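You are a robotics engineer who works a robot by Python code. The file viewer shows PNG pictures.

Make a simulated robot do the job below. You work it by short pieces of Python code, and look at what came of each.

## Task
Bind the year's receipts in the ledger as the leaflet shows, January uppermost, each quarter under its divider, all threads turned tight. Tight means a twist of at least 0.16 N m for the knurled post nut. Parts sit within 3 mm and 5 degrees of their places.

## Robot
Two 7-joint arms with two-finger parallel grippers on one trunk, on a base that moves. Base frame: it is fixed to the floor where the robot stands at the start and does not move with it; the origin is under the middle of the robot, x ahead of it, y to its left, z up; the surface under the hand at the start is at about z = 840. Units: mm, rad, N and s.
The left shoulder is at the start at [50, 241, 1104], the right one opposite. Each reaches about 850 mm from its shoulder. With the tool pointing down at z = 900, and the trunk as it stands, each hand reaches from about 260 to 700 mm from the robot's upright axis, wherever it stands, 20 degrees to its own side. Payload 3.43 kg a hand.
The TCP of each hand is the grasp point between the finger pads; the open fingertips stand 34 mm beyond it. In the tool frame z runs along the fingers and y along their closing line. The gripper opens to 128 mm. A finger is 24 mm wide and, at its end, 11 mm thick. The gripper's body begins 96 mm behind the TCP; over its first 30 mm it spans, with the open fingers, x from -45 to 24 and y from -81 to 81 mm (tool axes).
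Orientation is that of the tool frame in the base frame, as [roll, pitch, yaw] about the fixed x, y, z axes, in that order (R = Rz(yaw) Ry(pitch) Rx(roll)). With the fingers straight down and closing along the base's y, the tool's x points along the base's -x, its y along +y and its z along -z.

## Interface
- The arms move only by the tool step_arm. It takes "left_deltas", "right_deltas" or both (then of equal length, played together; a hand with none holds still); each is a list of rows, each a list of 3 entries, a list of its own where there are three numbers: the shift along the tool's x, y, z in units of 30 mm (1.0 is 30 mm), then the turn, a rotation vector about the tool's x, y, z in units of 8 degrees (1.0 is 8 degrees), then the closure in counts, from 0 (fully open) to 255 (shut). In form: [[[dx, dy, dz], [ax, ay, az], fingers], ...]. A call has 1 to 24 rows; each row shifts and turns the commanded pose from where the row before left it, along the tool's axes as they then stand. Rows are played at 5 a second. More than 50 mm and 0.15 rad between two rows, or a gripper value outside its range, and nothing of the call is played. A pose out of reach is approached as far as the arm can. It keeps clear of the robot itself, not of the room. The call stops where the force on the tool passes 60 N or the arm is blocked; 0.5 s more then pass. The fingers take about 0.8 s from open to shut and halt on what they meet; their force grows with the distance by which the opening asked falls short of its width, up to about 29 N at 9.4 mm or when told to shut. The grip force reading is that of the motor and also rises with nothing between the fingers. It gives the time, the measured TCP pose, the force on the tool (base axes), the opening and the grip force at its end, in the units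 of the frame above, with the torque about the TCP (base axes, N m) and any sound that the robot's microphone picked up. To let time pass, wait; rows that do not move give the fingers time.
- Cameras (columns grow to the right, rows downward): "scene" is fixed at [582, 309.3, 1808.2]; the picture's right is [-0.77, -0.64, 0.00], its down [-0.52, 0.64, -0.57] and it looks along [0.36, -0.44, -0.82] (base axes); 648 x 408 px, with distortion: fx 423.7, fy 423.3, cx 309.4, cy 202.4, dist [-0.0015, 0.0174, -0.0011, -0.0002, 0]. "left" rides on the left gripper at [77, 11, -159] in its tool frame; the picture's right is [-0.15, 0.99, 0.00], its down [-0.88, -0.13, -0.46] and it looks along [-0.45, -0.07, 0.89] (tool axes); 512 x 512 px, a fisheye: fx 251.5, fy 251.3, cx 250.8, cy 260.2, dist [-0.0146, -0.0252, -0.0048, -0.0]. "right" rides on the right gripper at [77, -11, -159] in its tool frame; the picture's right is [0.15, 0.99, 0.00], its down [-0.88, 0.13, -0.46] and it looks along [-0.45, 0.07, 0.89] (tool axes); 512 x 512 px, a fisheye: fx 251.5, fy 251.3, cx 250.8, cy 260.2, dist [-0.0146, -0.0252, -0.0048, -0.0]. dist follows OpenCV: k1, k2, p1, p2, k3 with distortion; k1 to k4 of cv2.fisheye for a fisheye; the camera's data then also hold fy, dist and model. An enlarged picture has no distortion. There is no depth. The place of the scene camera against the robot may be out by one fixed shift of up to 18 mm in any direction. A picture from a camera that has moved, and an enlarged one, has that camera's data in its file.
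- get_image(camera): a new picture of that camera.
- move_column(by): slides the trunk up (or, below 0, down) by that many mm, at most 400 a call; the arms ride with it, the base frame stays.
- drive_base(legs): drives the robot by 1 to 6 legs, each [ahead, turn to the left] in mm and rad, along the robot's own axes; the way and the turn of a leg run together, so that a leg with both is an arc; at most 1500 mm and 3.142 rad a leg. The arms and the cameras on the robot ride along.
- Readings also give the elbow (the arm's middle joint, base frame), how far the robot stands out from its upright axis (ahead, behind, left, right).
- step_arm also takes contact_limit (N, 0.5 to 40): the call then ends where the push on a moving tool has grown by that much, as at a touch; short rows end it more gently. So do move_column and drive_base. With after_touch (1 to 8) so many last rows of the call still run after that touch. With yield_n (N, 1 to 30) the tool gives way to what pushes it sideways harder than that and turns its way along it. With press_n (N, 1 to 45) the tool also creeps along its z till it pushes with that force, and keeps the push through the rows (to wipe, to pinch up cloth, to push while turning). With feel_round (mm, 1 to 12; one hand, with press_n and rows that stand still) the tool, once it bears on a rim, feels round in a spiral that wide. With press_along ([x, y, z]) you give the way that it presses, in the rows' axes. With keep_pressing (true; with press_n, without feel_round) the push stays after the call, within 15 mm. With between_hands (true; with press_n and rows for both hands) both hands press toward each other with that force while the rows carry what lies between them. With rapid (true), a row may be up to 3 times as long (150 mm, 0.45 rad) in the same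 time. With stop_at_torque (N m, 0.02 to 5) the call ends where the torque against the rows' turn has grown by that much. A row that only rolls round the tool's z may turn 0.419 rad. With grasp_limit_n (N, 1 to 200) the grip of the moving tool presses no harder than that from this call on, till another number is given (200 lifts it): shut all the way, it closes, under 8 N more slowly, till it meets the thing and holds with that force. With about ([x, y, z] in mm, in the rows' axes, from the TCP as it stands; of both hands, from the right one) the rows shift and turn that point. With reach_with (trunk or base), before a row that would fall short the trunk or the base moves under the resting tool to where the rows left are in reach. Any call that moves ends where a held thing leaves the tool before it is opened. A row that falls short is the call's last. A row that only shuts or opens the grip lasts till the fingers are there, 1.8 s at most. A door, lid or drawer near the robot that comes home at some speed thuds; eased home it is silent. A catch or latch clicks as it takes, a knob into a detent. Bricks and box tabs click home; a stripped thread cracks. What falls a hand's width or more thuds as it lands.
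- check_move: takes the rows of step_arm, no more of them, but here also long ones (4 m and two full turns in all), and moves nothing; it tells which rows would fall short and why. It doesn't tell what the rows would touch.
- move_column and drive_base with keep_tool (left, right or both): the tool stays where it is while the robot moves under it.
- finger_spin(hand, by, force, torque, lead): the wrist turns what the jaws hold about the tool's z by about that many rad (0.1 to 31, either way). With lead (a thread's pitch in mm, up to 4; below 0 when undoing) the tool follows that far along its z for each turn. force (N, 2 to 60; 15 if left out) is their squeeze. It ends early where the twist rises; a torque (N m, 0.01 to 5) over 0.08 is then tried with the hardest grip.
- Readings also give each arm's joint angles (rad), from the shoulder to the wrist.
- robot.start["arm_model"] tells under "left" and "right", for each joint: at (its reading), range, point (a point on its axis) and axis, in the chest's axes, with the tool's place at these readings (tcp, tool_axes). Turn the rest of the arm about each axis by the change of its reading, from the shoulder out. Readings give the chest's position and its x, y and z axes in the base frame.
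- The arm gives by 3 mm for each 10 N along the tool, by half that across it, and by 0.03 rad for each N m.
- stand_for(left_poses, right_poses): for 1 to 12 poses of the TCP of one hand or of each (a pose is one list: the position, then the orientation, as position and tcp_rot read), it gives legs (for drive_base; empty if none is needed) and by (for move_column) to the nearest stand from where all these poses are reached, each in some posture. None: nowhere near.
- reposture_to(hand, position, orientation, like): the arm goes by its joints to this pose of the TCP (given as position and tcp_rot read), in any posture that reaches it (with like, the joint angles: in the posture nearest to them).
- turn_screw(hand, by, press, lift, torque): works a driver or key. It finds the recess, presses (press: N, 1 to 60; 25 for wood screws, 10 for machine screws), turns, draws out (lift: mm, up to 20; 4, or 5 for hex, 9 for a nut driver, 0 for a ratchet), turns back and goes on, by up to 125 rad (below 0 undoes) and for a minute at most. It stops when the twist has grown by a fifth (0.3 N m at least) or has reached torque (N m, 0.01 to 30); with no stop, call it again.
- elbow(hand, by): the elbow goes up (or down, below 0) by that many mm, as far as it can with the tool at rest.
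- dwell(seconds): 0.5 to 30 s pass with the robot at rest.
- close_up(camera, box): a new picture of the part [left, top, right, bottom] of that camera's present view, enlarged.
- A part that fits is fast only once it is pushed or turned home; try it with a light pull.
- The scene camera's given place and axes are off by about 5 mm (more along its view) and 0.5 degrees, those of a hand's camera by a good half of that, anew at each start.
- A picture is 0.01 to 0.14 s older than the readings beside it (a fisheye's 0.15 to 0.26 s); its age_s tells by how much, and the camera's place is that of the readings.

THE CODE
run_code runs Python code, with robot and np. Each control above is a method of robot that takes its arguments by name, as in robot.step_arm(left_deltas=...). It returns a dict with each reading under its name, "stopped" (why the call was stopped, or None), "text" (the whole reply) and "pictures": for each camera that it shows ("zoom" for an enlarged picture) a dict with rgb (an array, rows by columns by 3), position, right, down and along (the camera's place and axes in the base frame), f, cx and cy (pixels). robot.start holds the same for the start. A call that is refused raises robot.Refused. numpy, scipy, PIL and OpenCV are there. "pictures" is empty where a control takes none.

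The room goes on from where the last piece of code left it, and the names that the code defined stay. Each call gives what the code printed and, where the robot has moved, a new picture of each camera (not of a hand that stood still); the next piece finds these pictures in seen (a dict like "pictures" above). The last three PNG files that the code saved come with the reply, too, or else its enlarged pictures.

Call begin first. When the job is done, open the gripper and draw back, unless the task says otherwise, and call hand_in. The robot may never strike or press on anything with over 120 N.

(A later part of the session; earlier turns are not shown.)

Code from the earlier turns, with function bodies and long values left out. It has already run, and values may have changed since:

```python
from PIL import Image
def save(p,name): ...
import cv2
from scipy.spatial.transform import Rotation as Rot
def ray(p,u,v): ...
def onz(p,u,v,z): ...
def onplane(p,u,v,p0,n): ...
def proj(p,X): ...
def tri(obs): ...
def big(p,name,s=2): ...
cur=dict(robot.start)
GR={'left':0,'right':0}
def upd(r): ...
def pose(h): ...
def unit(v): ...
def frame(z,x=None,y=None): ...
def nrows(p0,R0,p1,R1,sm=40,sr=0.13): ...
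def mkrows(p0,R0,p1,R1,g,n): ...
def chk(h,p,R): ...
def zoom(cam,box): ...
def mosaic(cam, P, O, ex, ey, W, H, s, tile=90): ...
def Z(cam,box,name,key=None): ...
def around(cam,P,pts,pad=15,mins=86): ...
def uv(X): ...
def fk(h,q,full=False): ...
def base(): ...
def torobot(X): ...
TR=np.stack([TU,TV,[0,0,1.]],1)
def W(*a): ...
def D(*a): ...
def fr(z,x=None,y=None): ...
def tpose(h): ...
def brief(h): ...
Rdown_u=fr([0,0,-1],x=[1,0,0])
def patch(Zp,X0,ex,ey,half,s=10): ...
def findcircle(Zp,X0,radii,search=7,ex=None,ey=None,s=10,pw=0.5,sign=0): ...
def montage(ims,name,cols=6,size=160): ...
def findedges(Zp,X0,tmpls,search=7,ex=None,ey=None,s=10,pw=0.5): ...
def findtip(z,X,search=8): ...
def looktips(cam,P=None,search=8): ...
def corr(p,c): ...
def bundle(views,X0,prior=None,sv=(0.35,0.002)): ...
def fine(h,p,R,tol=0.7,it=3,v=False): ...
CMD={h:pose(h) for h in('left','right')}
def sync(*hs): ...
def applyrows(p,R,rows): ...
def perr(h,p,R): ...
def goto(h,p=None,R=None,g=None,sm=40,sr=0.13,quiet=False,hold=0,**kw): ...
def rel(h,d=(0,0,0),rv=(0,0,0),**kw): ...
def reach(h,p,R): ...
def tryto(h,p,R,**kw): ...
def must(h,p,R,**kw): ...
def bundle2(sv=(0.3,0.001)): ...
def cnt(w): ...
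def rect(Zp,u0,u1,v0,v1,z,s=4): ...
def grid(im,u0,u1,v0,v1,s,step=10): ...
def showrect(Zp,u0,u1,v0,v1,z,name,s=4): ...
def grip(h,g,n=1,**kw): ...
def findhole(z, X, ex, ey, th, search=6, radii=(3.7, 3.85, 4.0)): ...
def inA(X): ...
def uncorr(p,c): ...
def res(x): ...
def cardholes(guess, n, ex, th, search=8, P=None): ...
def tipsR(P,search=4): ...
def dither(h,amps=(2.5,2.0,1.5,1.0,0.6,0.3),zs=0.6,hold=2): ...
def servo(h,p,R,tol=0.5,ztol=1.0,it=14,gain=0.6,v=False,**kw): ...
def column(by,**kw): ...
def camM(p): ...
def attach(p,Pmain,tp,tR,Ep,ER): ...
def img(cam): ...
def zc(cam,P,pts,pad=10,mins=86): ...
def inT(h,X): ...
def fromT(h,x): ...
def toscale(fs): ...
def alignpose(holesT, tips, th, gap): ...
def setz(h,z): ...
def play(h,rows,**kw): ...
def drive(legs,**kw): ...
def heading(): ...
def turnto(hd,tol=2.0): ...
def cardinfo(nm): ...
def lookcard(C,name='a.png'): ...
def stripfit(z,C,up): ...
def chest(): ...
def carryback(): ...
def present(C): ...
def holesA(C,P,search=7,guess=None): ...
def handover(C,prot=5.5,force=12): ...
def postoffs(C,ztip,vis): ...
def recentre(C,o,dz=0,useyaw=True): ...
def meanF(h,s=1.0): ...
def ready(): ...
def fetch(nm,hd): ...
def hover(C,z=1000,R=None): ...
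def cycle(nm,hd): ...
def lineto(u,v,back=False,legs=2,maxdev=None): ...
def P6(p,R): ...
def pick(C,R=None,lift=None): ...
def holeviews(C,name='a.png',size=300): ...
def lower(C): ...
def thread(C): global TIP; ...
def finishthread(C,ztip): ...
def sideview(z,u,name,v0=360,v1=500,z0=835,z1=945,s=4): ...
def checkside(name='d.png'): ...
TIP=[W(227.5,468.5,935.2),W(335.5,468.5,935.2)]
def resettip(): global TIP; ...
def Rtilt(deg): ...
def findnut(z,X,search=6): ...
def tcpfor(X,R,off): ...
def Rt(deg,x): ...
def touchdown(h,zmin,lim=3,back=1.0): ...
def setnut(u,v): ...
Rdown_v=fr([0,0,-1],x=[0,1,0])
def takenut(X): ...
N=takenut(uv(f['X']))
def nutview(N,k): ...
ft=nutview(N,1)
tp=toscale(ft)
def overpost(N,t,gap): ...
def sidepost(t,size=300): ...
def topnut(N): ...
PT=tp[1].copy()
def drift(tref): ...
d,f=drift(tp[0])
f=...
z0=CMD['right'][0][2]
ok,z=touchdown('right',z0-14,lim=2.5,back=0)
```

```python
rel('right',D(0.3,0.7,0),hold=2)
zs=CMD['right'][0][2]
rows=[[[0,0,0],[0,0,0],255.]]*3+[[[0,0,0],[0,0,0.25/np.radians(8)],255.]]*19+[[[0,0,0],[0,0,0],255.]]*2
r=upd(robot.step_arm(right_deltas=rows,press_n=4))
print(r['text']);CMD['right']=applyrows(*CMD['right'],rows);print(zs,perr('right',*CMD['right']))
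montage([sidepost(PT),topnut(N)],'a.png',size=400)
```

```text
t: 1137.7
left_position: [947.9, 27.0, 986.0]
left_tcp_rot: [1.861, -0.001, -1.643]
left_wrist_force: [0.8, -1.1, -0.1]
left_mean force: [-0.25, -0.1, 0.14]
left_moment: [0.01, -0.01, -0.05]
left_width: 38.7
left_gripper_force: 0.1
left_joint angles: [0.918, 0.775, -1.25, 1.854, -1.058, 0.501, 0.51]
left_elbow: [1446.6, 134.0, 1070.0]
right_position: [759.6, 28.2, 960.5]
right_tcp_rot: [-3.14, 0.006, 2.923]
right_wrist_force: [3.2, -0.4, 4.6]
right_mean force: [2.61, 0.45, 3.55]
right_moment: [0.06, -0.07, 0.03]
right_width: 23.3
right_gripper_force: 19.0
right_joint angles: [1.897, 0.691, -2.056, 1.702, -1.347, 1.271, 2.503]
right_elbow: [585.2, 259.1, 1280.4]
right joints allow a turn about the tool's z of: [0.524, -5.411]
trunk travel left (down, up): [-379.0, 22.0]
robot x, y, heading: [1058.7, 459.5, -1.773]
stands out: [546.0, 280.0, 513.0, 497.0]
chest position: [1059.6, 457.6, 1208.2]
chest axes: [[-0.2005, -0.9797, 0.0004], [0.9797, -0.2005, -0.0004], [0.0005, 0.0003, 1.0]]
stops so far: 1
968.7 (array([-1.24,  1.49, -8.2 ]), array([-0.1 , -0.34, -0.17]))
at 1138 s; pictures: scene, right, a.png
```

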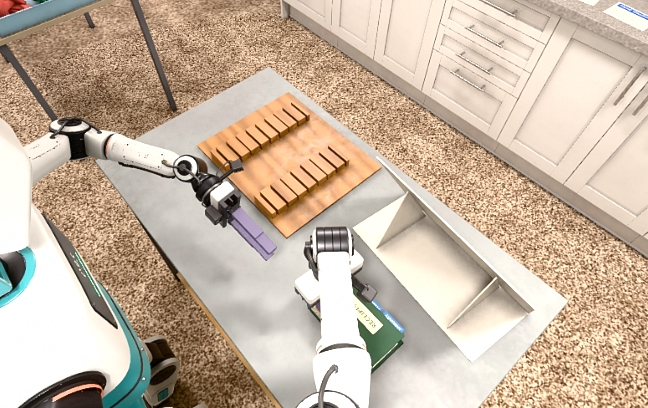

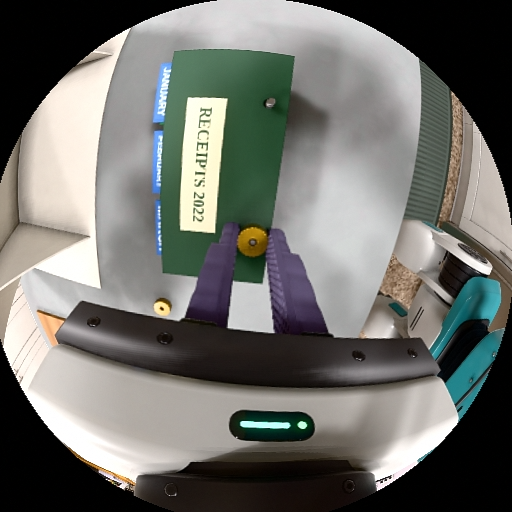

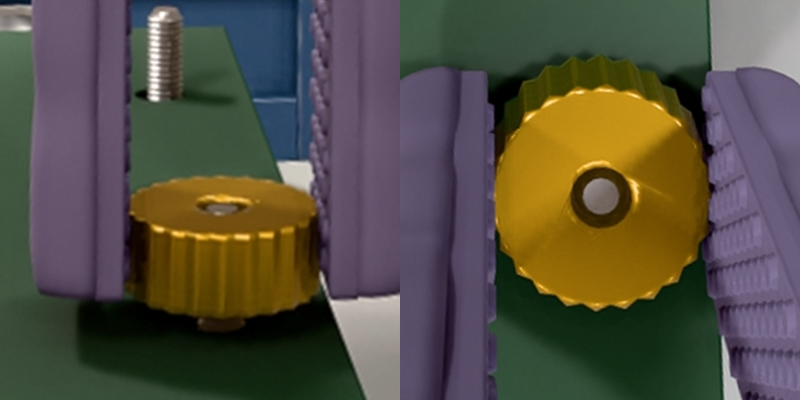

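```python
p,R=CMD['right'];CMD['right']=(np.array([p[0],p[1],960.0]),R)
rel('right',D(0.4,0.1,1.0),hold=3);print(meanF('right'))
r=rel('right',[0,0,2.0],contact_limit=3,sm=0.5,hold=3);print(r['stopped'],meanF('right'),cur['right_moment'],tpose('right')[0])
montage([sidepost(PT),topnut(N)],'a.png',size=300)
```

```text
[1.56 1.9  2.13]
right uvz [336.19 467.12 960.5 ] z [ 0. -0. -1.] x [-1.    0.04 -0.  ] F [ 1.74 -0.09  0.6 ] w 23.3 gf 18.8 q [ 1.9   0.69 -2.05  1.7  -1.35  1.27  2.5 ] stop stopped in row 2 (right hand): the force on the tool changed by as much as was asked; the commanded pose now lies on the row's line, as far along as the tool got
   err [-1.64  1.39 -2.5 ] [-0.15 -0.17  0.  ]
stopped in row 2 (right hand): the force on the tool changed by as much as was asked; the commanded pose now lies on the row's line, as far along as the tool got [ 2.59  0.14 -0.23] [0.0, -0.08, -0.02] [336.1 467.1 960.5]
at 1142 s; pictures: scene, a.png
```

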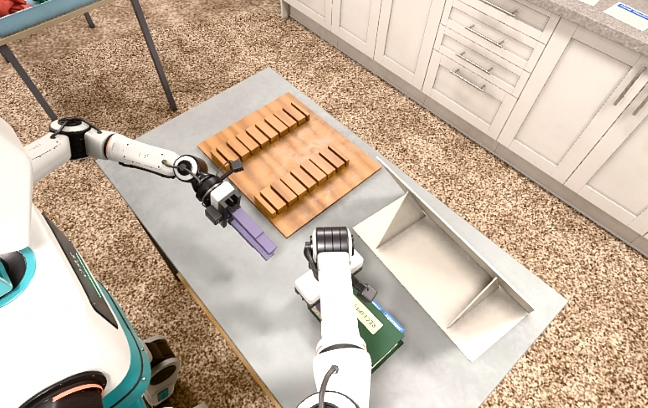

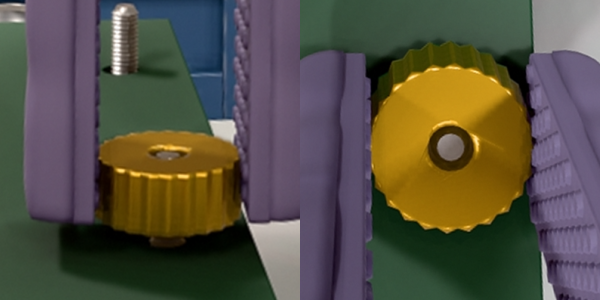

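```python
rel('right',D(0.6,0,0),hold=2);print(meanF('right'))
r=upd(robot.finger_spin(hand='right',by=12.6,force=15,torque=0.22,lead=1.0));print(r['text']);sync('right');GR['right']=cnt(cur['right_width'])
montage([sidepost(PT),topnut(N)],'a.png',size=400)
```

```text
[-0.14  0.72 -0.11]
t: 1189.1
left_position: [947.5, 26.8, 985.7]
left_tcp_rot: [1.861, -0.001, -1.643]
left_wrist_force: [0.2, -1.0, -0.6]
left_mean force: [0.19, 0.07, -0.02]
left_moment: [-0.02, -0.03, 0.0]
left_width: 38.7
left_gripper_force: 0.1
left_joint angles: [0.923, 0.777, -1.251, 1.857, -1.059, 0.499, 0.518]
left_elbow: [1446.9, 132.6, 1068.6]
right_position: [760.5, 27.3, 959.0]
right_tcp_rot: [3.137, -0.005, 2.889]
right_wrist_force: [-0.7, -0.2, -0.2]
right_mean force: [-0.06, 0.08, 0.1]
right_moment: [0.01, 0.05, 0.01]
right_width: 37.8
right_gripper_force: 0.2
right_joint angles: [1.335, 0.728, -1.281, 1.696, -1.73, 1.724, 2.553]
right_elbow: [576.3, 261.0, 1154.3]
trunk travel left (down, up): [-379.0, 22.0]
robot x, y, heading: [1058.7, 459.5, -1.773]
stands out: [548.0, 280.0, 513.0, 502.0]
chest position: [1058.4, 457.6, 1205.9]
chest axes: [[-0.2005, -0.9797, 0.0], [0.9797, -0.2005, 0.0], [0.0, 0.0, 1.0]]
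stops so far: 1
fingers rolled: 12.601
strokes: 5
at 1189 s; pictures: scene, right, a.png
```

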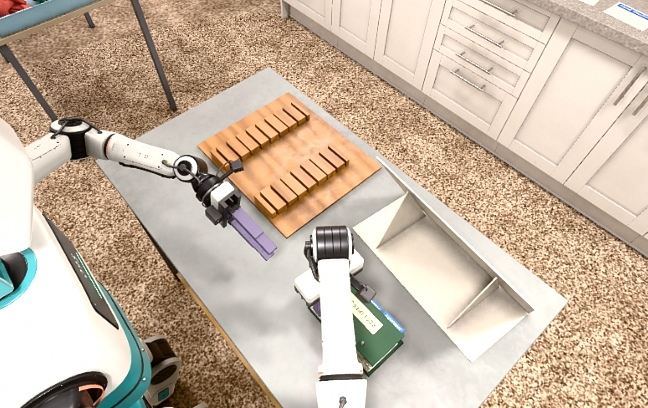

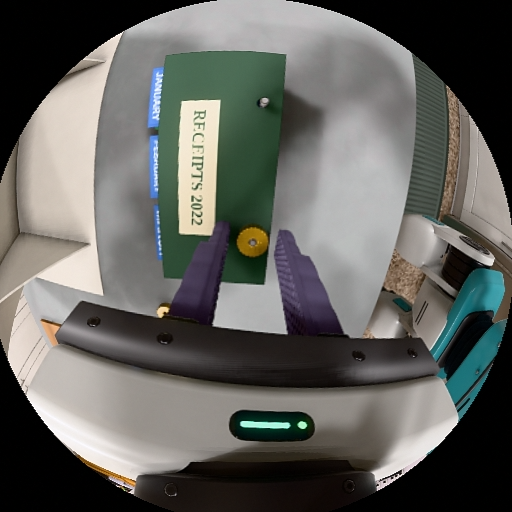

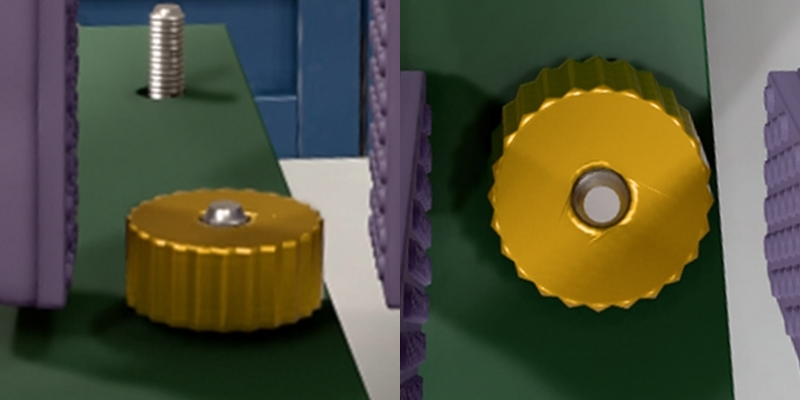

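```python
def short(r): print({k:v for k,v in r.items() if k not in('text','pictures') and not k.startswith('left') and k not in('chest axes','chest position','stands out','trunk travel left (down, up)','right_elbow')})
r=upd(robot.finger_spin(hand='right',by=25,force=15,torque=0.22,lead=1.0));short(r);print(r['text'].split('\n')[0]);sync('right');GR['right']=cnt(cur['right_width'])
montage([sidepost(PT),topnut(N)],'a.png',size=400)
```

```text
{'stopped': None, 't': 1250.0, 'right_position': [760.6, 27.9, 956.4], 'right_tcp_rot': [3.138, 0.005, 2.88], 'right_wrist_force': [-0.6, 0.2, 0.2], 'right_mean force': [-0.08, -0.08, -0.09], 'right_moment': [-0.01, 0.04, 0.0], 'right_width': 37.8, 'right_gripper_force': 0.1, 'right_joint angles': [1.155, 0.677, -1.04, 1.698, -1.862, 1.855, 2.522], 'robot x, y, heading': [1058.7, 459.5, -1.773], 'stops so far': 1, 'fingers rolled': 15.708, 'strokes': 6}
t: 1250.0
at 1250 s; pictures: scene, a.png
```

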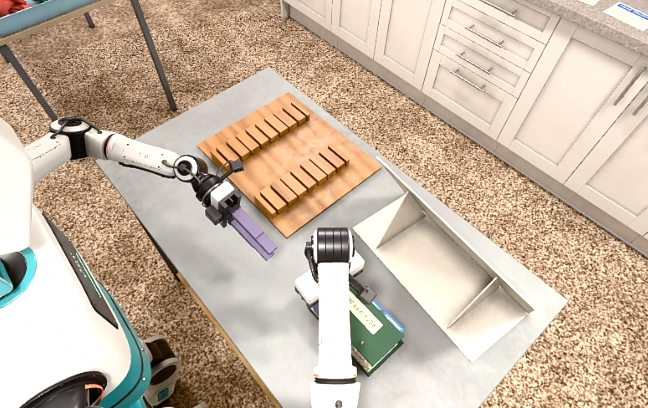

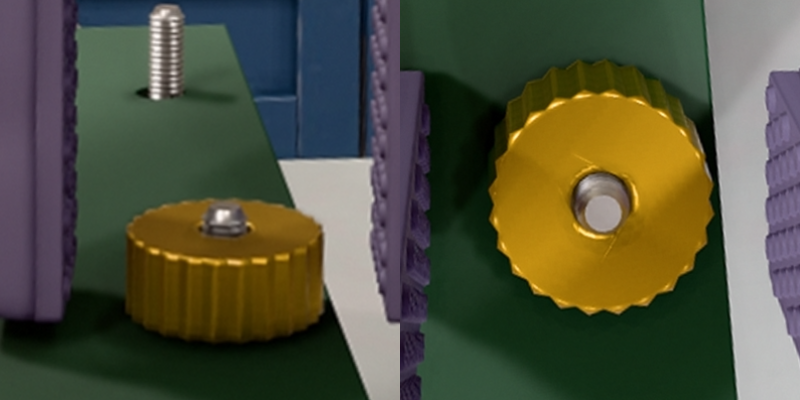

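```python
print(r['text'][-700:])
def twist(h='right',step=0.03,n=8,tq=0.2,hold=0):
    rows=[[[0,0,0],[0,0,step/np.radians(8)],255.]]*n+[[[0,0,0],[0,0,0],255.]]*hold
    p0=CMD[h][0].copy();r=upd(robot.step_arm(**{h+'_deltas':rows},stop_at_torque=tq))
    CMD[h]=(p0,pose(h)[1]);print('stop:',r['stopped'],'moment',cur[h+'_moment'],'F',cur[h+'_wrist_force'],'q7',cur[h+'_joint angles'][6],'w',cur[h+'_width'],cur[h+'_gripper_force'])
    return r
goto('right',None,Rot.from_rotvec([0,0,1.2]).as_matrix()@CMD['right'][1],sr=0.14,hold=1)
grip('right',cnt(27),1);grip('right',255,4,grasp_limit_n=200);print(meanF('right'),cur['right_moment'],cur['right_width'],cur['right_gripper_force'])
a0=topnut(N)
for i in range(3):
    r=twist(step=0.02,n=4,tq=0.2)
    if r['stopped'] or abs(cur['right_moment'][2])>0.2: break
montage([a0,topnut(N)],'a.png',size=400)
```

```text
25, 1.855, -1.058, 0.501, 0.513]
left_elbow: [1448.7, 131.3, 1071.3]
right_position: [760.6, 27.9, 956.4]
right_tcp_rot: [3.138, 0.005, 2.88]
right_wrist_force: [-0.6, 0.2, 0.2]
right_mean force: [-0.08, -0.08, -0.09]
right_moment: [-0.01, 0.04, 0.0]
right_width: 37.8
right_gripper_force: 0.1
right_joint angles: [1.155, 0.677, -1.04, 1.698, -1.862, 1.855, 2.522]
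right_elbow: [587.0, 262.9, 1111.0]
trunk travel left (down, up): [-377.0, 24.0]
robot x, y, heading: [1058.7, 459.5, -1.773]
stands out: [548.0, 280.0, 513.0, 495.0]
chest position: [1059.9, 457.4, 1206.6]
chest axes: [[-0.2005, -0.9797, 0.0], [0.9797, -0.2005, 0.0], [0.0, 0.0, 1.0]]
stops so far: 1
fingers rolled: 15.708
strokes: 6
right uvz [335.24 467.35 957.4 ] z [ 0.    0.01 -1.  ] x [-0.44 -0.9  -0.01] F [-0.42 -0.48  0.  ] w 37.8 gf 0.0 q [ 1.26  0.71 -1.18  1.69 -1.77  1.78  1.34] stop None
   err [-1.99  0.35  1.  ] [ 0.33 -0.1   0.07]
[ 1.   -0.09 -0.05] [-0.01, -0.05, -0.05] 24.0 29.3
stop: None moment [-0.01, 0.0, 0.09] F [0.6, -0.5, 0.2] q7 1.424 w 23.9 29.1
stop: None moment [-0.01, -0.06, 0.05] F [-0.1, 0.7, -0.9] q7 1.506 w 23.7 28.7
stop: None moment [0.02, -0.02, 0.14] F [0.2, 0.9, -0.2] q7 1.581 w 23.0 29.1
at 1260 s; pictures: scene, right, a.png
```

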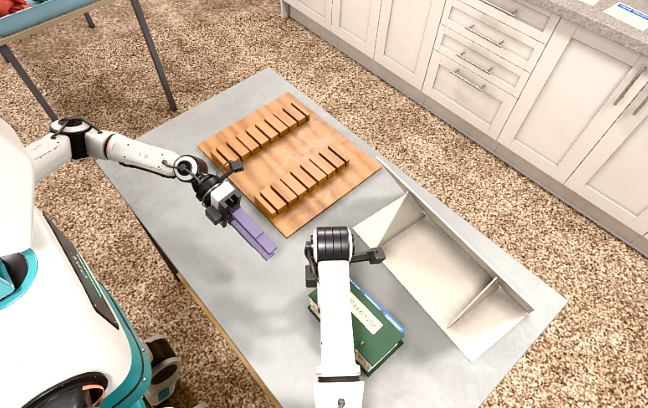

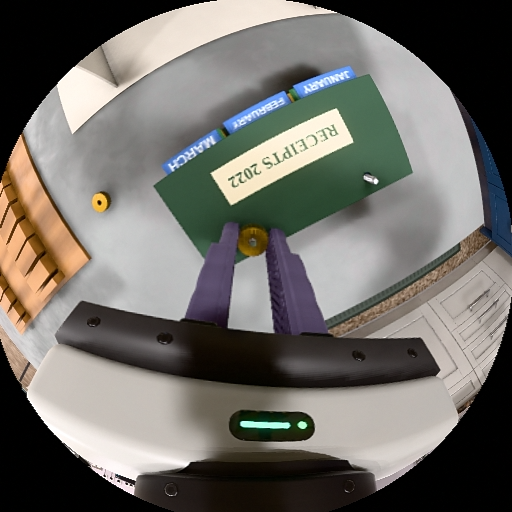

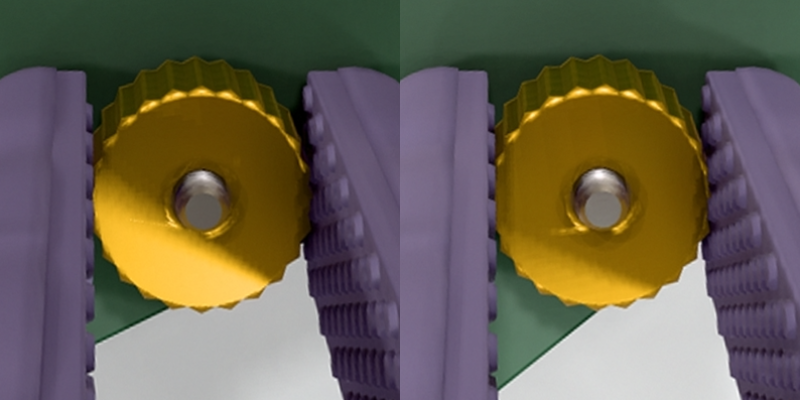

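```python
def meanM(h='right',n=8):
    M=[]
    for i in range(n):
        r=upd(robot.dwell(seconds=0.5));M.append(r[h+'_moment'])
    M=np.array(M);return M.mean(0),M.std(0)
def knurl(N):
    P=img('right');Xn=fromT('right',[0,0,N['zt']]);R=CMD['right'][1];z=zc('right',P,[Xn])
    f=findnut(z,Xn,3);X=f['X'];t=np.linspace(0,2*np.pi,720,endpoint=False);im=np.asarray(z['rgb']).astype(np.uint8);acc=0
    for rad in(11.5,11.8,12.1):
        q=proj(z,X+rad*(np.cos(t)[:,None]*R[:,0]+np.sin(t)[:,None]*R[:,1])).astype(np.float32)
        s=cv2.remap(im,q[None,:,0],q[None,:,1],cv2.INTER_LINEAR)[0].astype(float);acc=acc+s[:,0]-s[:,2]
    m=np.abs(t-np.pi)<0.8;s=acc[m]-np.polyval(np.polyfit(t[m],acc[m],2),t[m])
    amp={k:(s*np.exp(-1j*k*t[m])).sum() for k in(22,23,24,25,26,28)}
    k=max(amp,key=lambda k:abs(amp[k]));return round(float(-np.angle(amp[24])/24),3),k,round(abs(amp[24])/m.sum(),1)
print(meanM(),knurl(N))
for i in range(3):
    r=twist(step=0.02,n=3,tq=0.15);m=meanM(n=6);print(m,knurl(N))
    if m[0][2]>0.21: break
```

```text
(array([ 0.02, -0.  ,  0.08]), array([0.01, 0.02, 0.01])) (0.027, 24, np.float64(48.6))
stop: stopped in row 3 (right hand): the torque grew by the amount asked; the commanded pose is now the measured one moment [-0.01, -0.01, 0.0] F [-0.1, 0.0, 1.4] q7 1.621 w 23.0 29.0
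(array([-0.01,  0.  , -0.02]), array([0.02, 0.01, 0.01])) (-0.013, 23, np.float64(53.4))
stop: stopped in row 2 (right hand): the torque grew by the amount asked; the commanded pose is now the measured one moment [-0.03, 0.03, -0.11] F [-0.1, 0.3, 1.1] q7 1.634 w 23.0 28.9
(array([-0.02, -0.02, -0.11]), array([0.02, 0.02, 0.03])) (-0.019, 23, np.float64(52.0))
stop: stopped in row 3 (right hand): the torque grew by the amount asked; the commanded pose is now the measured one moment [0.01, -0.03, -0.12] F [1.0, -0.4, -0.1] q7 1.642 w 23.0 29.2
(array([-0.  , -0.01, -0.01]), array([0.02, 0.02, 0.02])) (-0.023, 23, np.float64(54.6))
at 1276 s; pictures: scene, right, 1803_zoom.png, 1812_zoom.png, 1821_zoom.png
```

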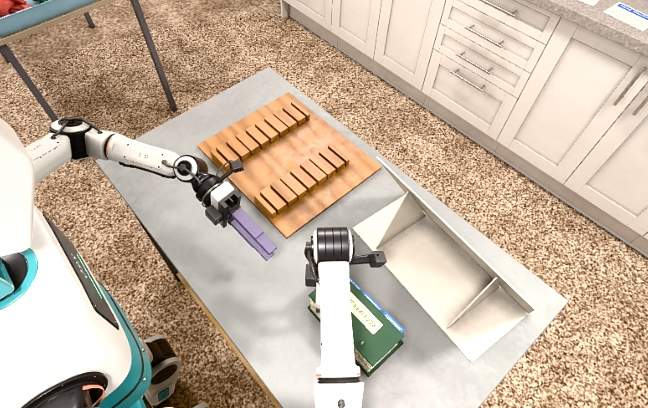

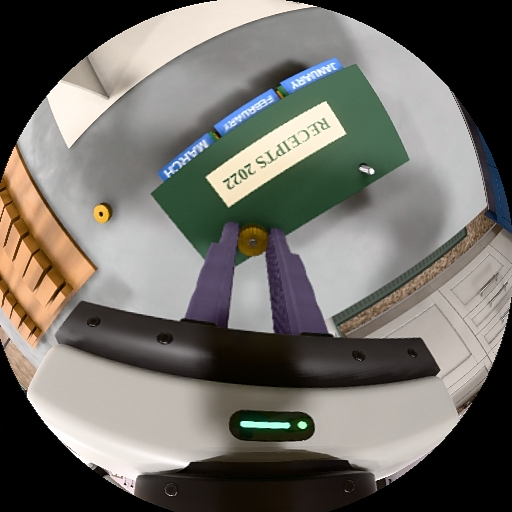

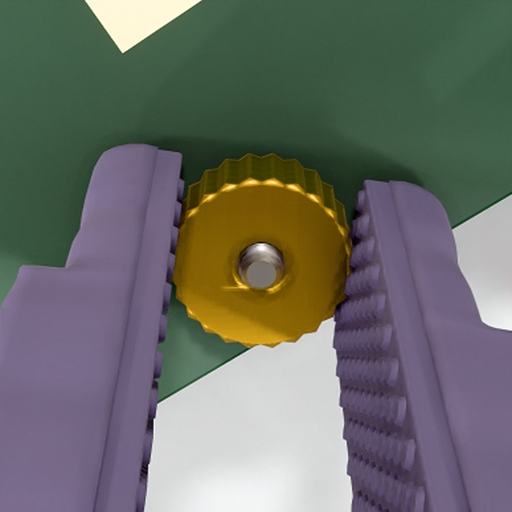

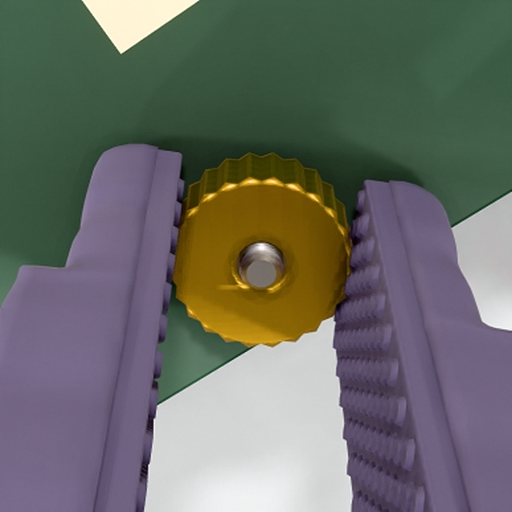

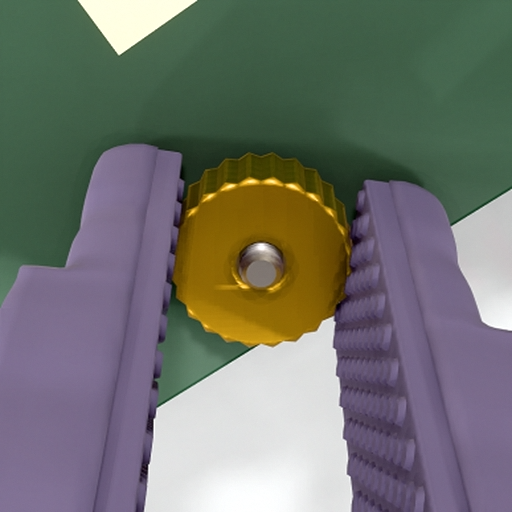

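```python
grip('right',cnt(40),2);sync('right')
Rm=fr([0,0,-1],x=[-1,0,0]);p=CMD['right'][0].copy()
goto('right',p+[0,0,25],None,quiet=True)
goto('right',None,fr([0,0,-1],x=[0,-1,0]),quiet=True);goto('right',None,Rdown_u,quiet=False)
must('left',W(540,490,1010),fr([-1,-0.05,-0.1],x=[0.1,-0.7,-0.7]))
r=tryto('left',W(520,490,1000),fr([-1,-0.05,0],x=[0,0,-1]),hold=2)
Pl=img('left');print(uv(Pl['position']));z=zc('left',Pl,[PT-[0,0,10]],mins=50)
d=unit((np.array(z['position'])-PT)*[1,1,0]);e=np.cross([0,0,1],d);Image.fromarray(patch(z,PT-[0,0,10],e,np.array([0,0,-1.]),25,12)).save('a.png')
```

```text
right uvz [336.65 466.28 981.2 ] z [ 0.    0.01 -1.  ] x [1. 0. 0.] F [-0.08 -0.12 -0.2 ] w 40.5 gf 0.1 q [ 1.39  0.73 -1.27  1.69 -1.68  1.76 -0.66] stop None
   err [-0.33 -0.97 -0.1 ] [ 0.32 -0.06  0.  ]
left uvz [ 519.64  488.34 1002.7 ] z [-1.   -0.06 -0.  ] x [ 0.  0. -1.] F [-0.69 -1.24  0.6 ] w 38.7 gf 0.1 q [ 0.86  0.73 -1.26  1.68 -0.35  0.59  1.36] stop None
   err [-0.36 -1.66  2.7 ] [ 0.07 -0.26  0.49]
[680.8  489.77 922.4 ]
at 1286 s; pictures: scene, right, left, a.png
```

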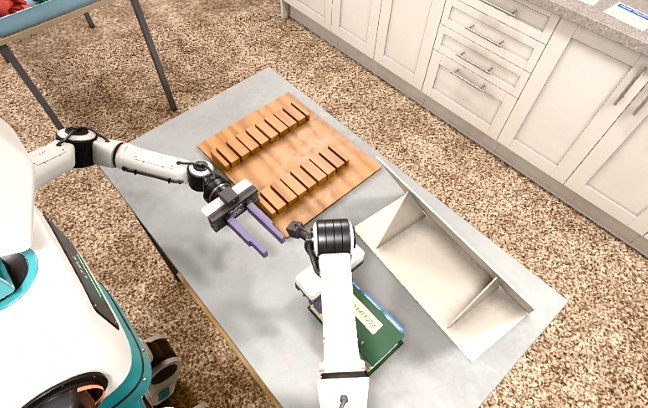

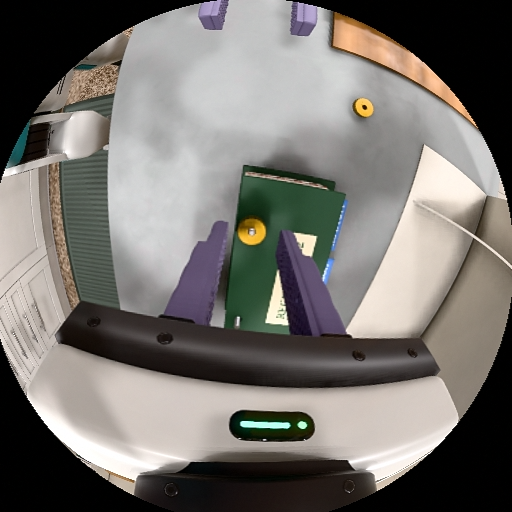

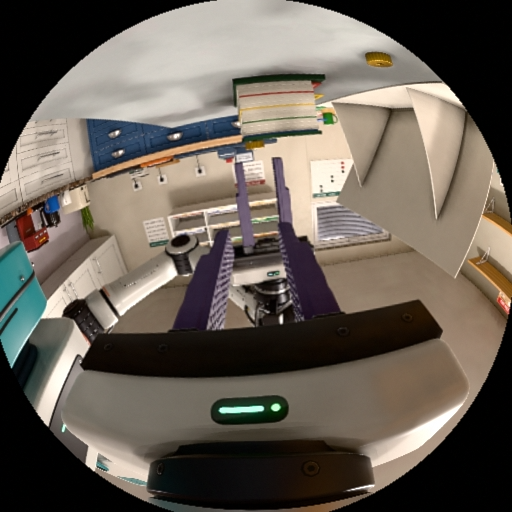

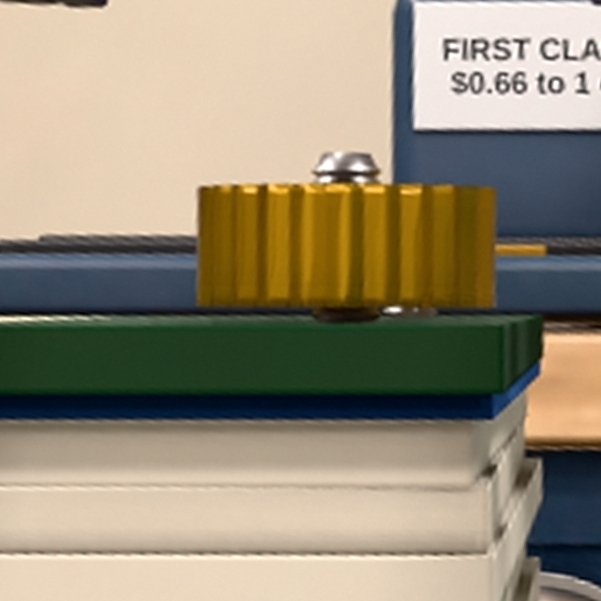

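```python
def level(t,half=25,s=10):
    Pl=img('left');z=zc('left',Pl,[t-[0,0,10]],mins=50)
    d=unit((np.array(z['position'])-t)*[1,1,0]);e=np.cross([0,0,1],d);return patch(z,t-[0,0,10],e,np.array([0,0,-1.]),half,s)
p=CMD['right'][0].copy();p[2]=960
goto('right',p,Rdown_u,hold=2,quiet=True)
P=img('right');Xn=np.array([p[0],p[1],931.]);f=findnut(zc('right',P,[Xn]),Xn,4);print('nut in tool',inT('right',f['X']),f['r'])
montage([level(PT,32),f['vis']],'a.png',size=500)
```

```text
nut in tool [-0.9 -0.6 29. ] 1.0
at 1287 s; pictures: scene, right, left, a.png
```

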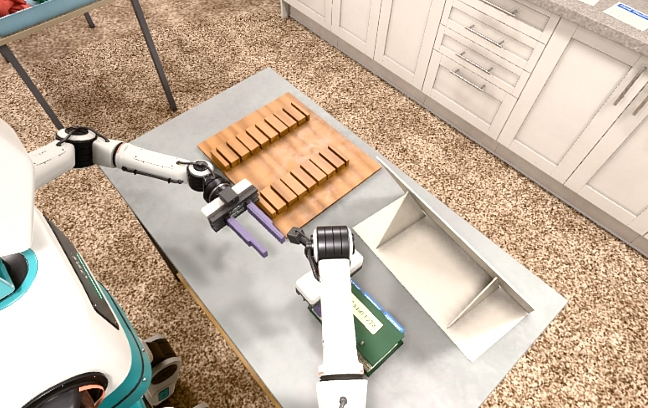

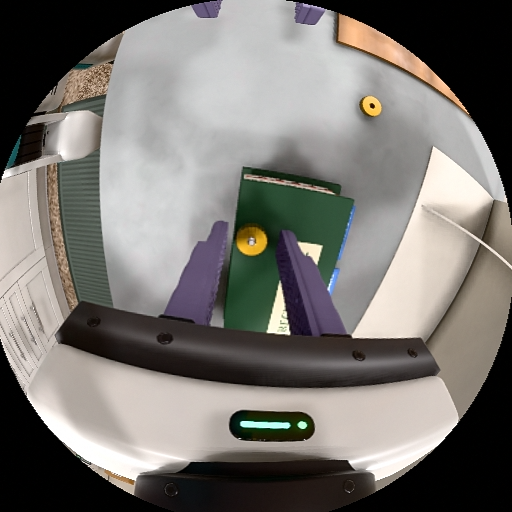

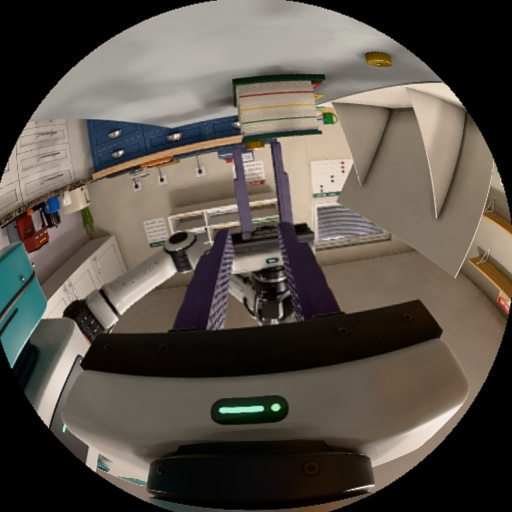

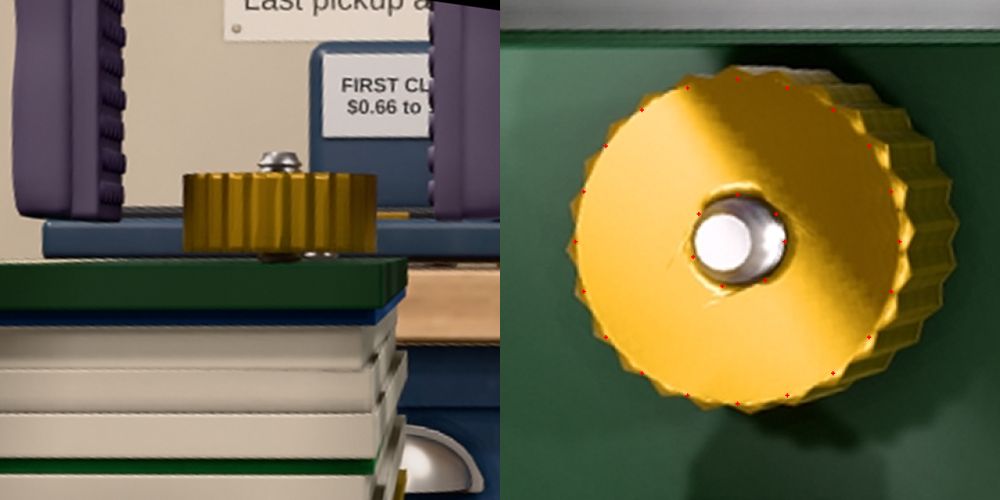

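```python
rel('right',D(-0.5,0.6,-3.0),contact_limit=3,hold=2)
r=upd(robot.finger_spin(hand='right',by=6.3,force=25,torque=0.24,lead=1.0));short(r);sync('right');GR['right']=cnt(cur['right_width'])
Image.fromarray(level(PT,30)).save('a.png')
```

```text
{'stopped': 'the twist at the wrist rose to the torque asked for', 't': 1299.1, 'right_position': [760.4, 26.8, 955.6], 'right_tcp_rot': [-3.14, 0.0, -0.497], 'right_wrist_force': [-0.2, -0.2, -0.4], 'right_mean force': [0.02, -0.1, 0.11], 'right_moment': [0.0, 0.0, 0.02], 'right_width': 37.8, 'right_gripper_force': 0.1, 'right_joint angles': [1.33, 0.73, -1.278, 1.698, -1.731, 1.721, -0.347], 'robot x, y, heading': [1058.7, 459.5, -1.773], 'stops so far': 1, 'fingers rolled': 0.192, 'strokes': 2}
at 1299 s; pictures: scene, right, a.png
```

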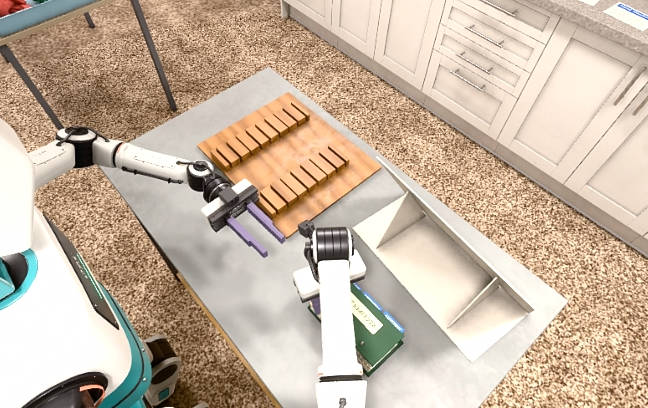

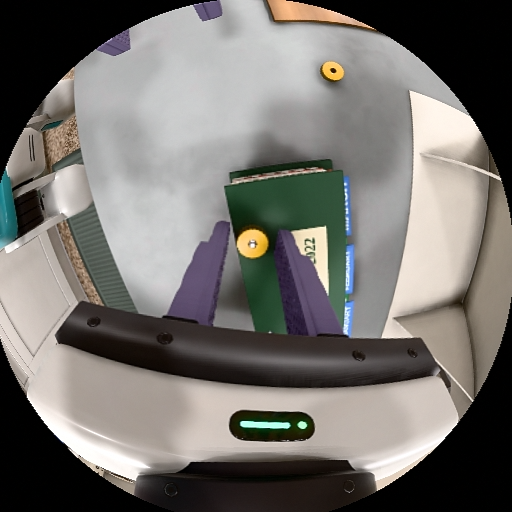

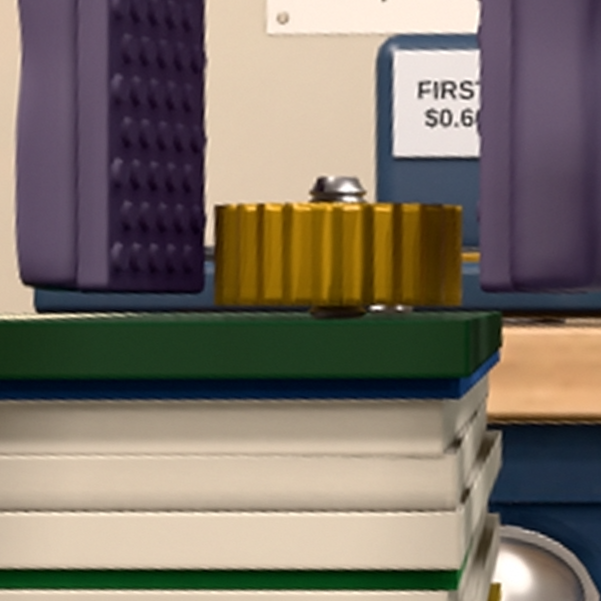

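```python
Rlev=CMD['left'][1].copy()
must('left',W(660,530,1060),fr([-0.9,-0.05,-0.4],x=[0.2,-0.5,-0.7]))
must('right',setz('right',1010),CMD['right'][1]);must('right',W(470,380,1000),Rdown_u,g=cnt(38))
must('right',W(486,355,915),Rdown_u,hold=2,quiet=False)
P=img('right');f=findnut(zc('right',P,[W(486,355,850)]),W(486,355,850));print(uv(f['X']),f['r'],f['score'])
assert f['score']>2 and np.hypot(*(uv(f['X'])[:2]-[486,355]))<5.5
N1=N;N=takenut(uv(f['X']))
```

```text
right uvz [485.03 355.41 916.  ] z [ 0. -0. -1.] x [1. 0. 0.] F [ 0.25 -0.26 -0.1 ] w 37.8 gf 0.1 q [ 1.4   0.09 -1.41  0.86 -1.79  1.57 -0.84] stop None
   err [-0.97  0.41  1.  ] [-0.03 -0.11  0.23]
[487.1 354.6 850. ] 1.04 2.1460890769958496
right uvz [487.79 357.02 875.  ] z [ 0.  0. -1.] x [-0.01  1.    0.  ] F [ 0.45 -0.22  0.1 ] w 33.3 gf 0.0 q [ 1.37  0.06 -1.51  0.8  -1.75  1.46 -2.44] stop stopped in row 14 (right hand): the force on the tool changed by as much as was asked; the commanded pose now lies on the row's line, as far along as the tool got
   err [0.69 2.42 7.  ] [ 0.   -0.21  0.3 ]
table at TCP z 875.0 True
24.2 24.2 19.5
nut in tool [ 0.2  0.2 25.5] 1.04 2.2397382259368896
at 1321 s; pictures: scene, right, left, a.png
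```

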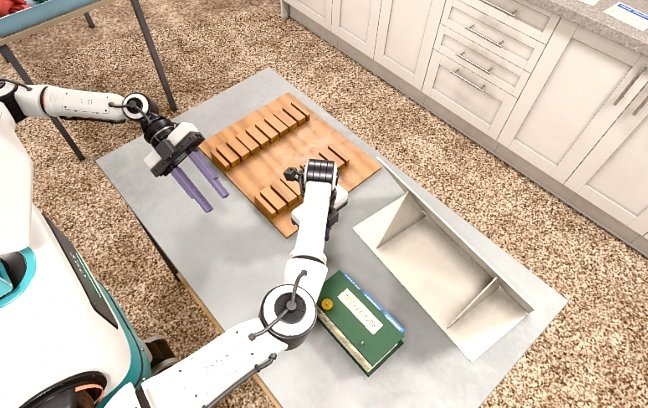

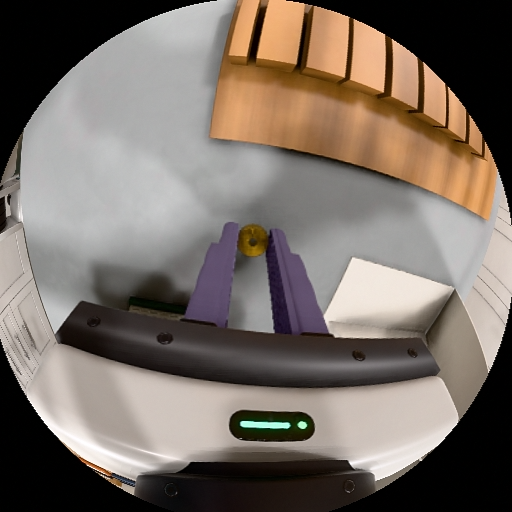

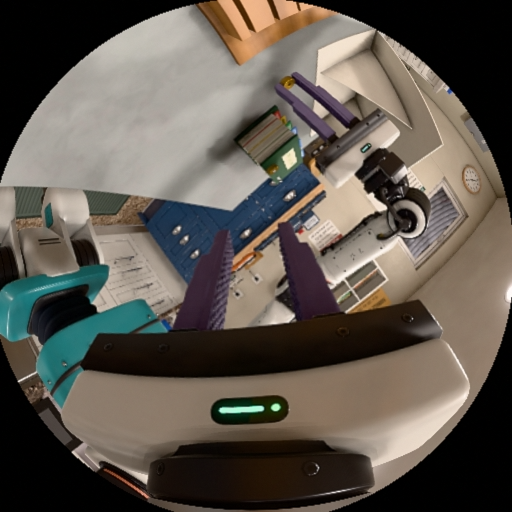

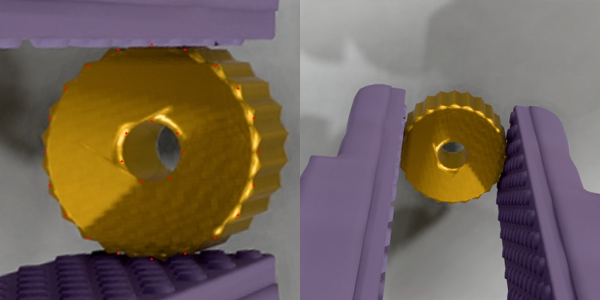

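```python
resettip()
must('right',setz('right',960),Rdown_u);must('right',W(450,400,1010),Rdown_u)
ft=nutview(N,0);tp=toscale(ft);print([uv(x) for x in tp])
must('left',W(540,525,1025),fr([-1,-0.1,-0.1],x=[0.1,0,-1]));must('left',W(440,520,1020),fr([-1,-0.13,0],x=[0,0,-1]),hold=1,quiet=False)
PT=tp[0].copy();assert abs(PT[2]-934.5)<3.5
goto('right',overpost(N,PT,6),quiet=True);goto('right',overpost(N,PT,4),hold=2,quiet=True)
print('drift',drift(tp[1])[0])
montage([level(PT+[0,0,12]),topnut(N)],'b.png',size=400)
```

```text
right uvz [228.72 443.82 976.3 ] z [ 0.01  0.   -1.  ] x [-0.  1.  0.] F [-0.55  0.81 -0.2 ] w 24.2 gf 19.4 q [ 1.44  0.92 -1.37  1.55 -1.65  1.66 -2.54] stop None
   err [ 0.22  1.42 -0.4 ] [ 0.06 -0.32  0.07]
[array([229.3, 465.1, 935.2]), array([338.1, 465.3, 935.2])] 108.80018382337404 [3.3, 3.9]
nut [ 0.2  0.1 25.5]
[array([229.2 , 465.49, 936.64]), array([337.2 , 465.69, 936.64])]
left uvz [ 441.    517.68 1020.9 ] z [-0.99 -0.13 -0.  ] x [ 0.  0. -1.] F [ 0.08  0.12 -0.4 ] w 38.7 gf 0.1 q [ 0.89  0.6  -1.35  1.83 -0.47  0.24  1.46] stop None
   err [ 1.   -2.32  0.9 ] [ 0.28 -0.18  0.18]
drift [-0.9  0.6  0. ]
at 1331 s; pictures: scene, right, left, a.png, b.png
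```

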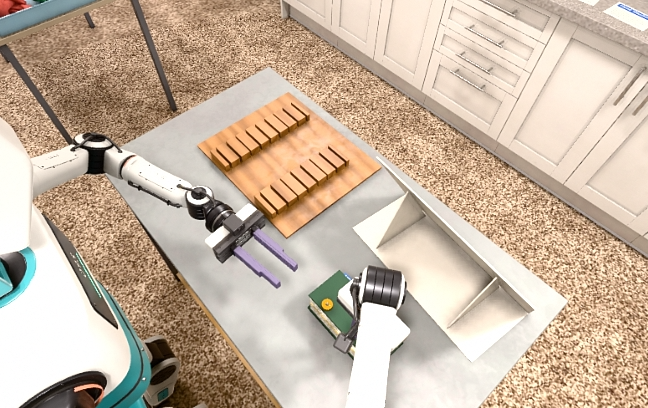

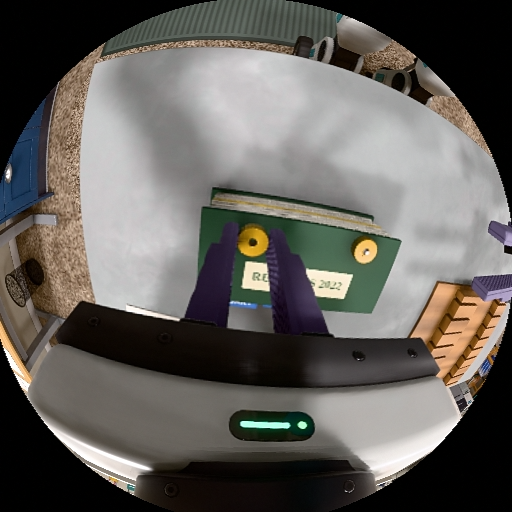

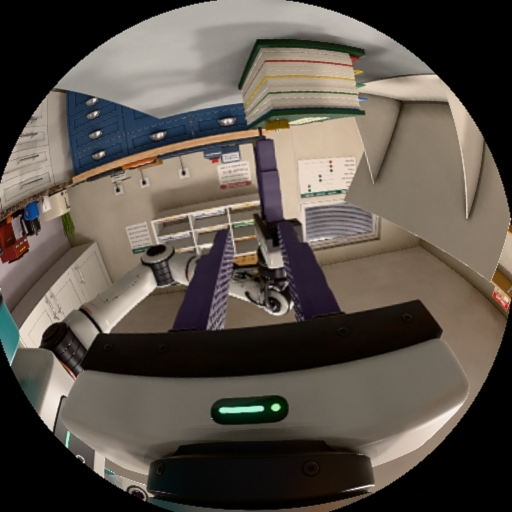

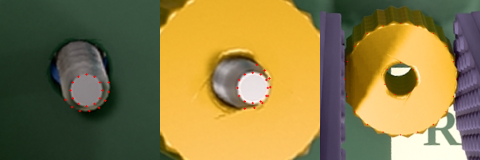

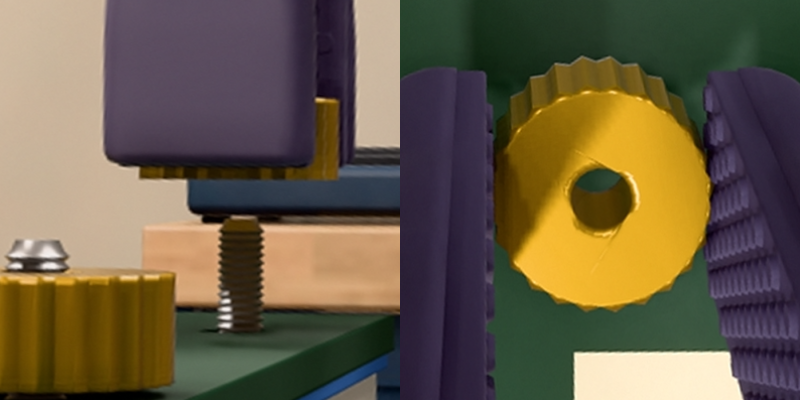

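```python
rel('right',D(-0.4,0,0))
z0=CMD['right'][0][2]
ok,z=touchdown('right',z0-16,lim=2.5,back=0);print(ok,z,'nut bottom - tip',z-N['zb']-PT[2],meanF('right'))
i0=level(PT+[0,0,8])
rows=[[[0,0,0],[0,0,0],255.]]*3+[[[0,0,0],[0,0,0.25/np.radians(8)],255.]]*19+[[[0,0,0],[0,0,0],255.]]*2
r=upd(robot.step_arm(right_deltas=rows,press_n=4));short(r)
p,R=applyrows(*CMD['right'],rows);print(perr('right',p,R));p[2]=pose('right')[0][2]-1;CMD['right']=(p,R)
montage([i0,level(PT+[0,0,8]),topnut(N)],'a.png',size=340)
```

```text
right uvz [229.35 465.17 967.6 ] z [ 0.01  0.   -1.  ] x [-0.  1.  0.] F [-1.04  0.12 -1.1 ] w 24.2 gf 19.4 q [ 1.41  0.97 -1.37  1.66 -1.65  1.65 -2.49] stop stopped in row 8 (right hand): the force on the tool changed by as much as was asked; the commanded pose now lies on the row's line, as far along as the tool got
   err [ 0.65 -0.12  7.46] [ 0.11 -0.32  0.07]
True 967.6 nut bottom - tip -4.542183867732888 [-0.12 -0.05 -0.47]
{'stopped': None, 't': 1340.3, 'right_position': [654.8, 46.9, 959.5], 'right_tcp_rot': [3.138, 0.001, 2.926], 'right_wrist_force': [-0.6, 4.2, 2.4], 'right_mean force': [-0.06, 3.55, 3.44], 'right_moment': [-0.05, 0.02, 0.03], 'right_width': 23.8, 'right_gripper_force': 18.5, 'right_joint angles': [1.241, 0.941, -1.154, 1.656, -1.747, 1.735, 2.244], "right joints allow a turn about the tool's z of": [0.698, -5.236], 'robot x, y, heading': [1058.7, 459.5, -1.773], 'stops so far': 1}
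(array([ 1.04,  1.67, -8.1 ]), array([ 0.2 , -0.06,  0.  ]))
at 1340 s; pictures: scene, right, a.png
```

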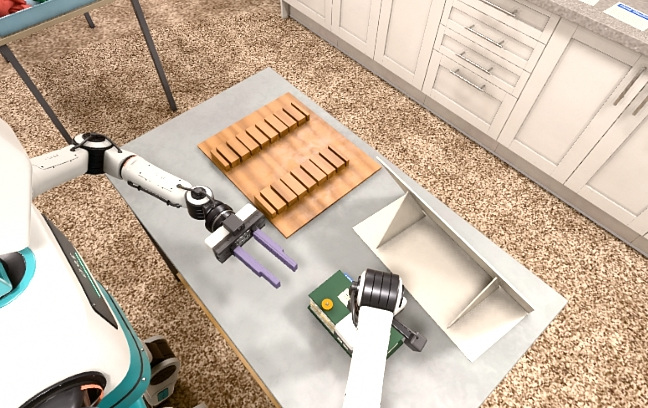

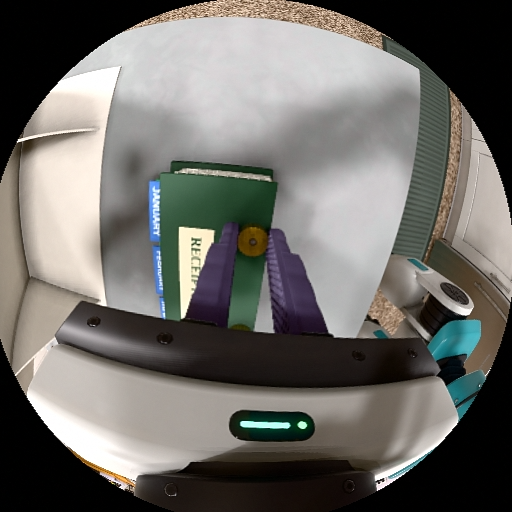

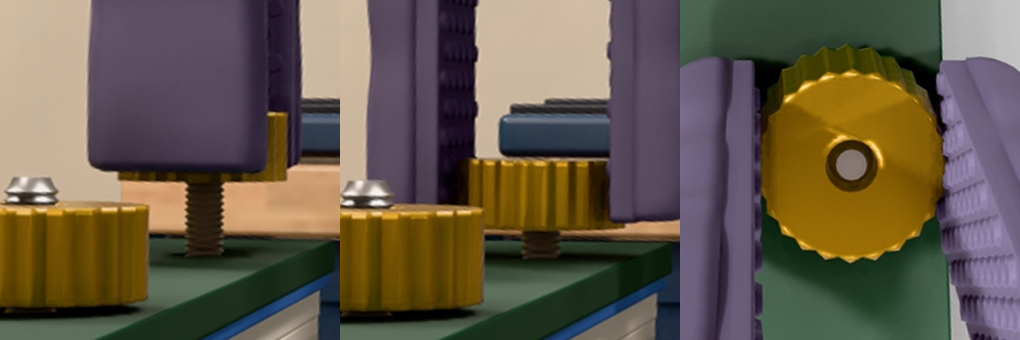

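```python
rel('right',D(0,0.7,1.0),hold=3);print(meanF('right'))
ims=[]
for by in(12.6,9.0):
    r=upd(robot.finger_spin(hand='right',by=by,force=22,torque=0.24,lead=1.0));print(r['stopped'],r['fingers rolled'],r['strokes'],tpose('right')[0],r['right_mean force']);sync('right');GR['right']=cnt(cur['right_width'])
    ims.append(level(PT))
    if r['stopped']: break
montage(ims,'a.png',size=450)
```

```text
[-0.41  0.13  2.63]
None 12.601 5 [227.92 466.33 956.9 ] [0.16, 0.01, 0.22]
None 9.006 6 [228.4  465.91 957.1 ] [0.04, -0.01, -0.28]
at 1434 s; pictures: scene, right, left, a.png
```

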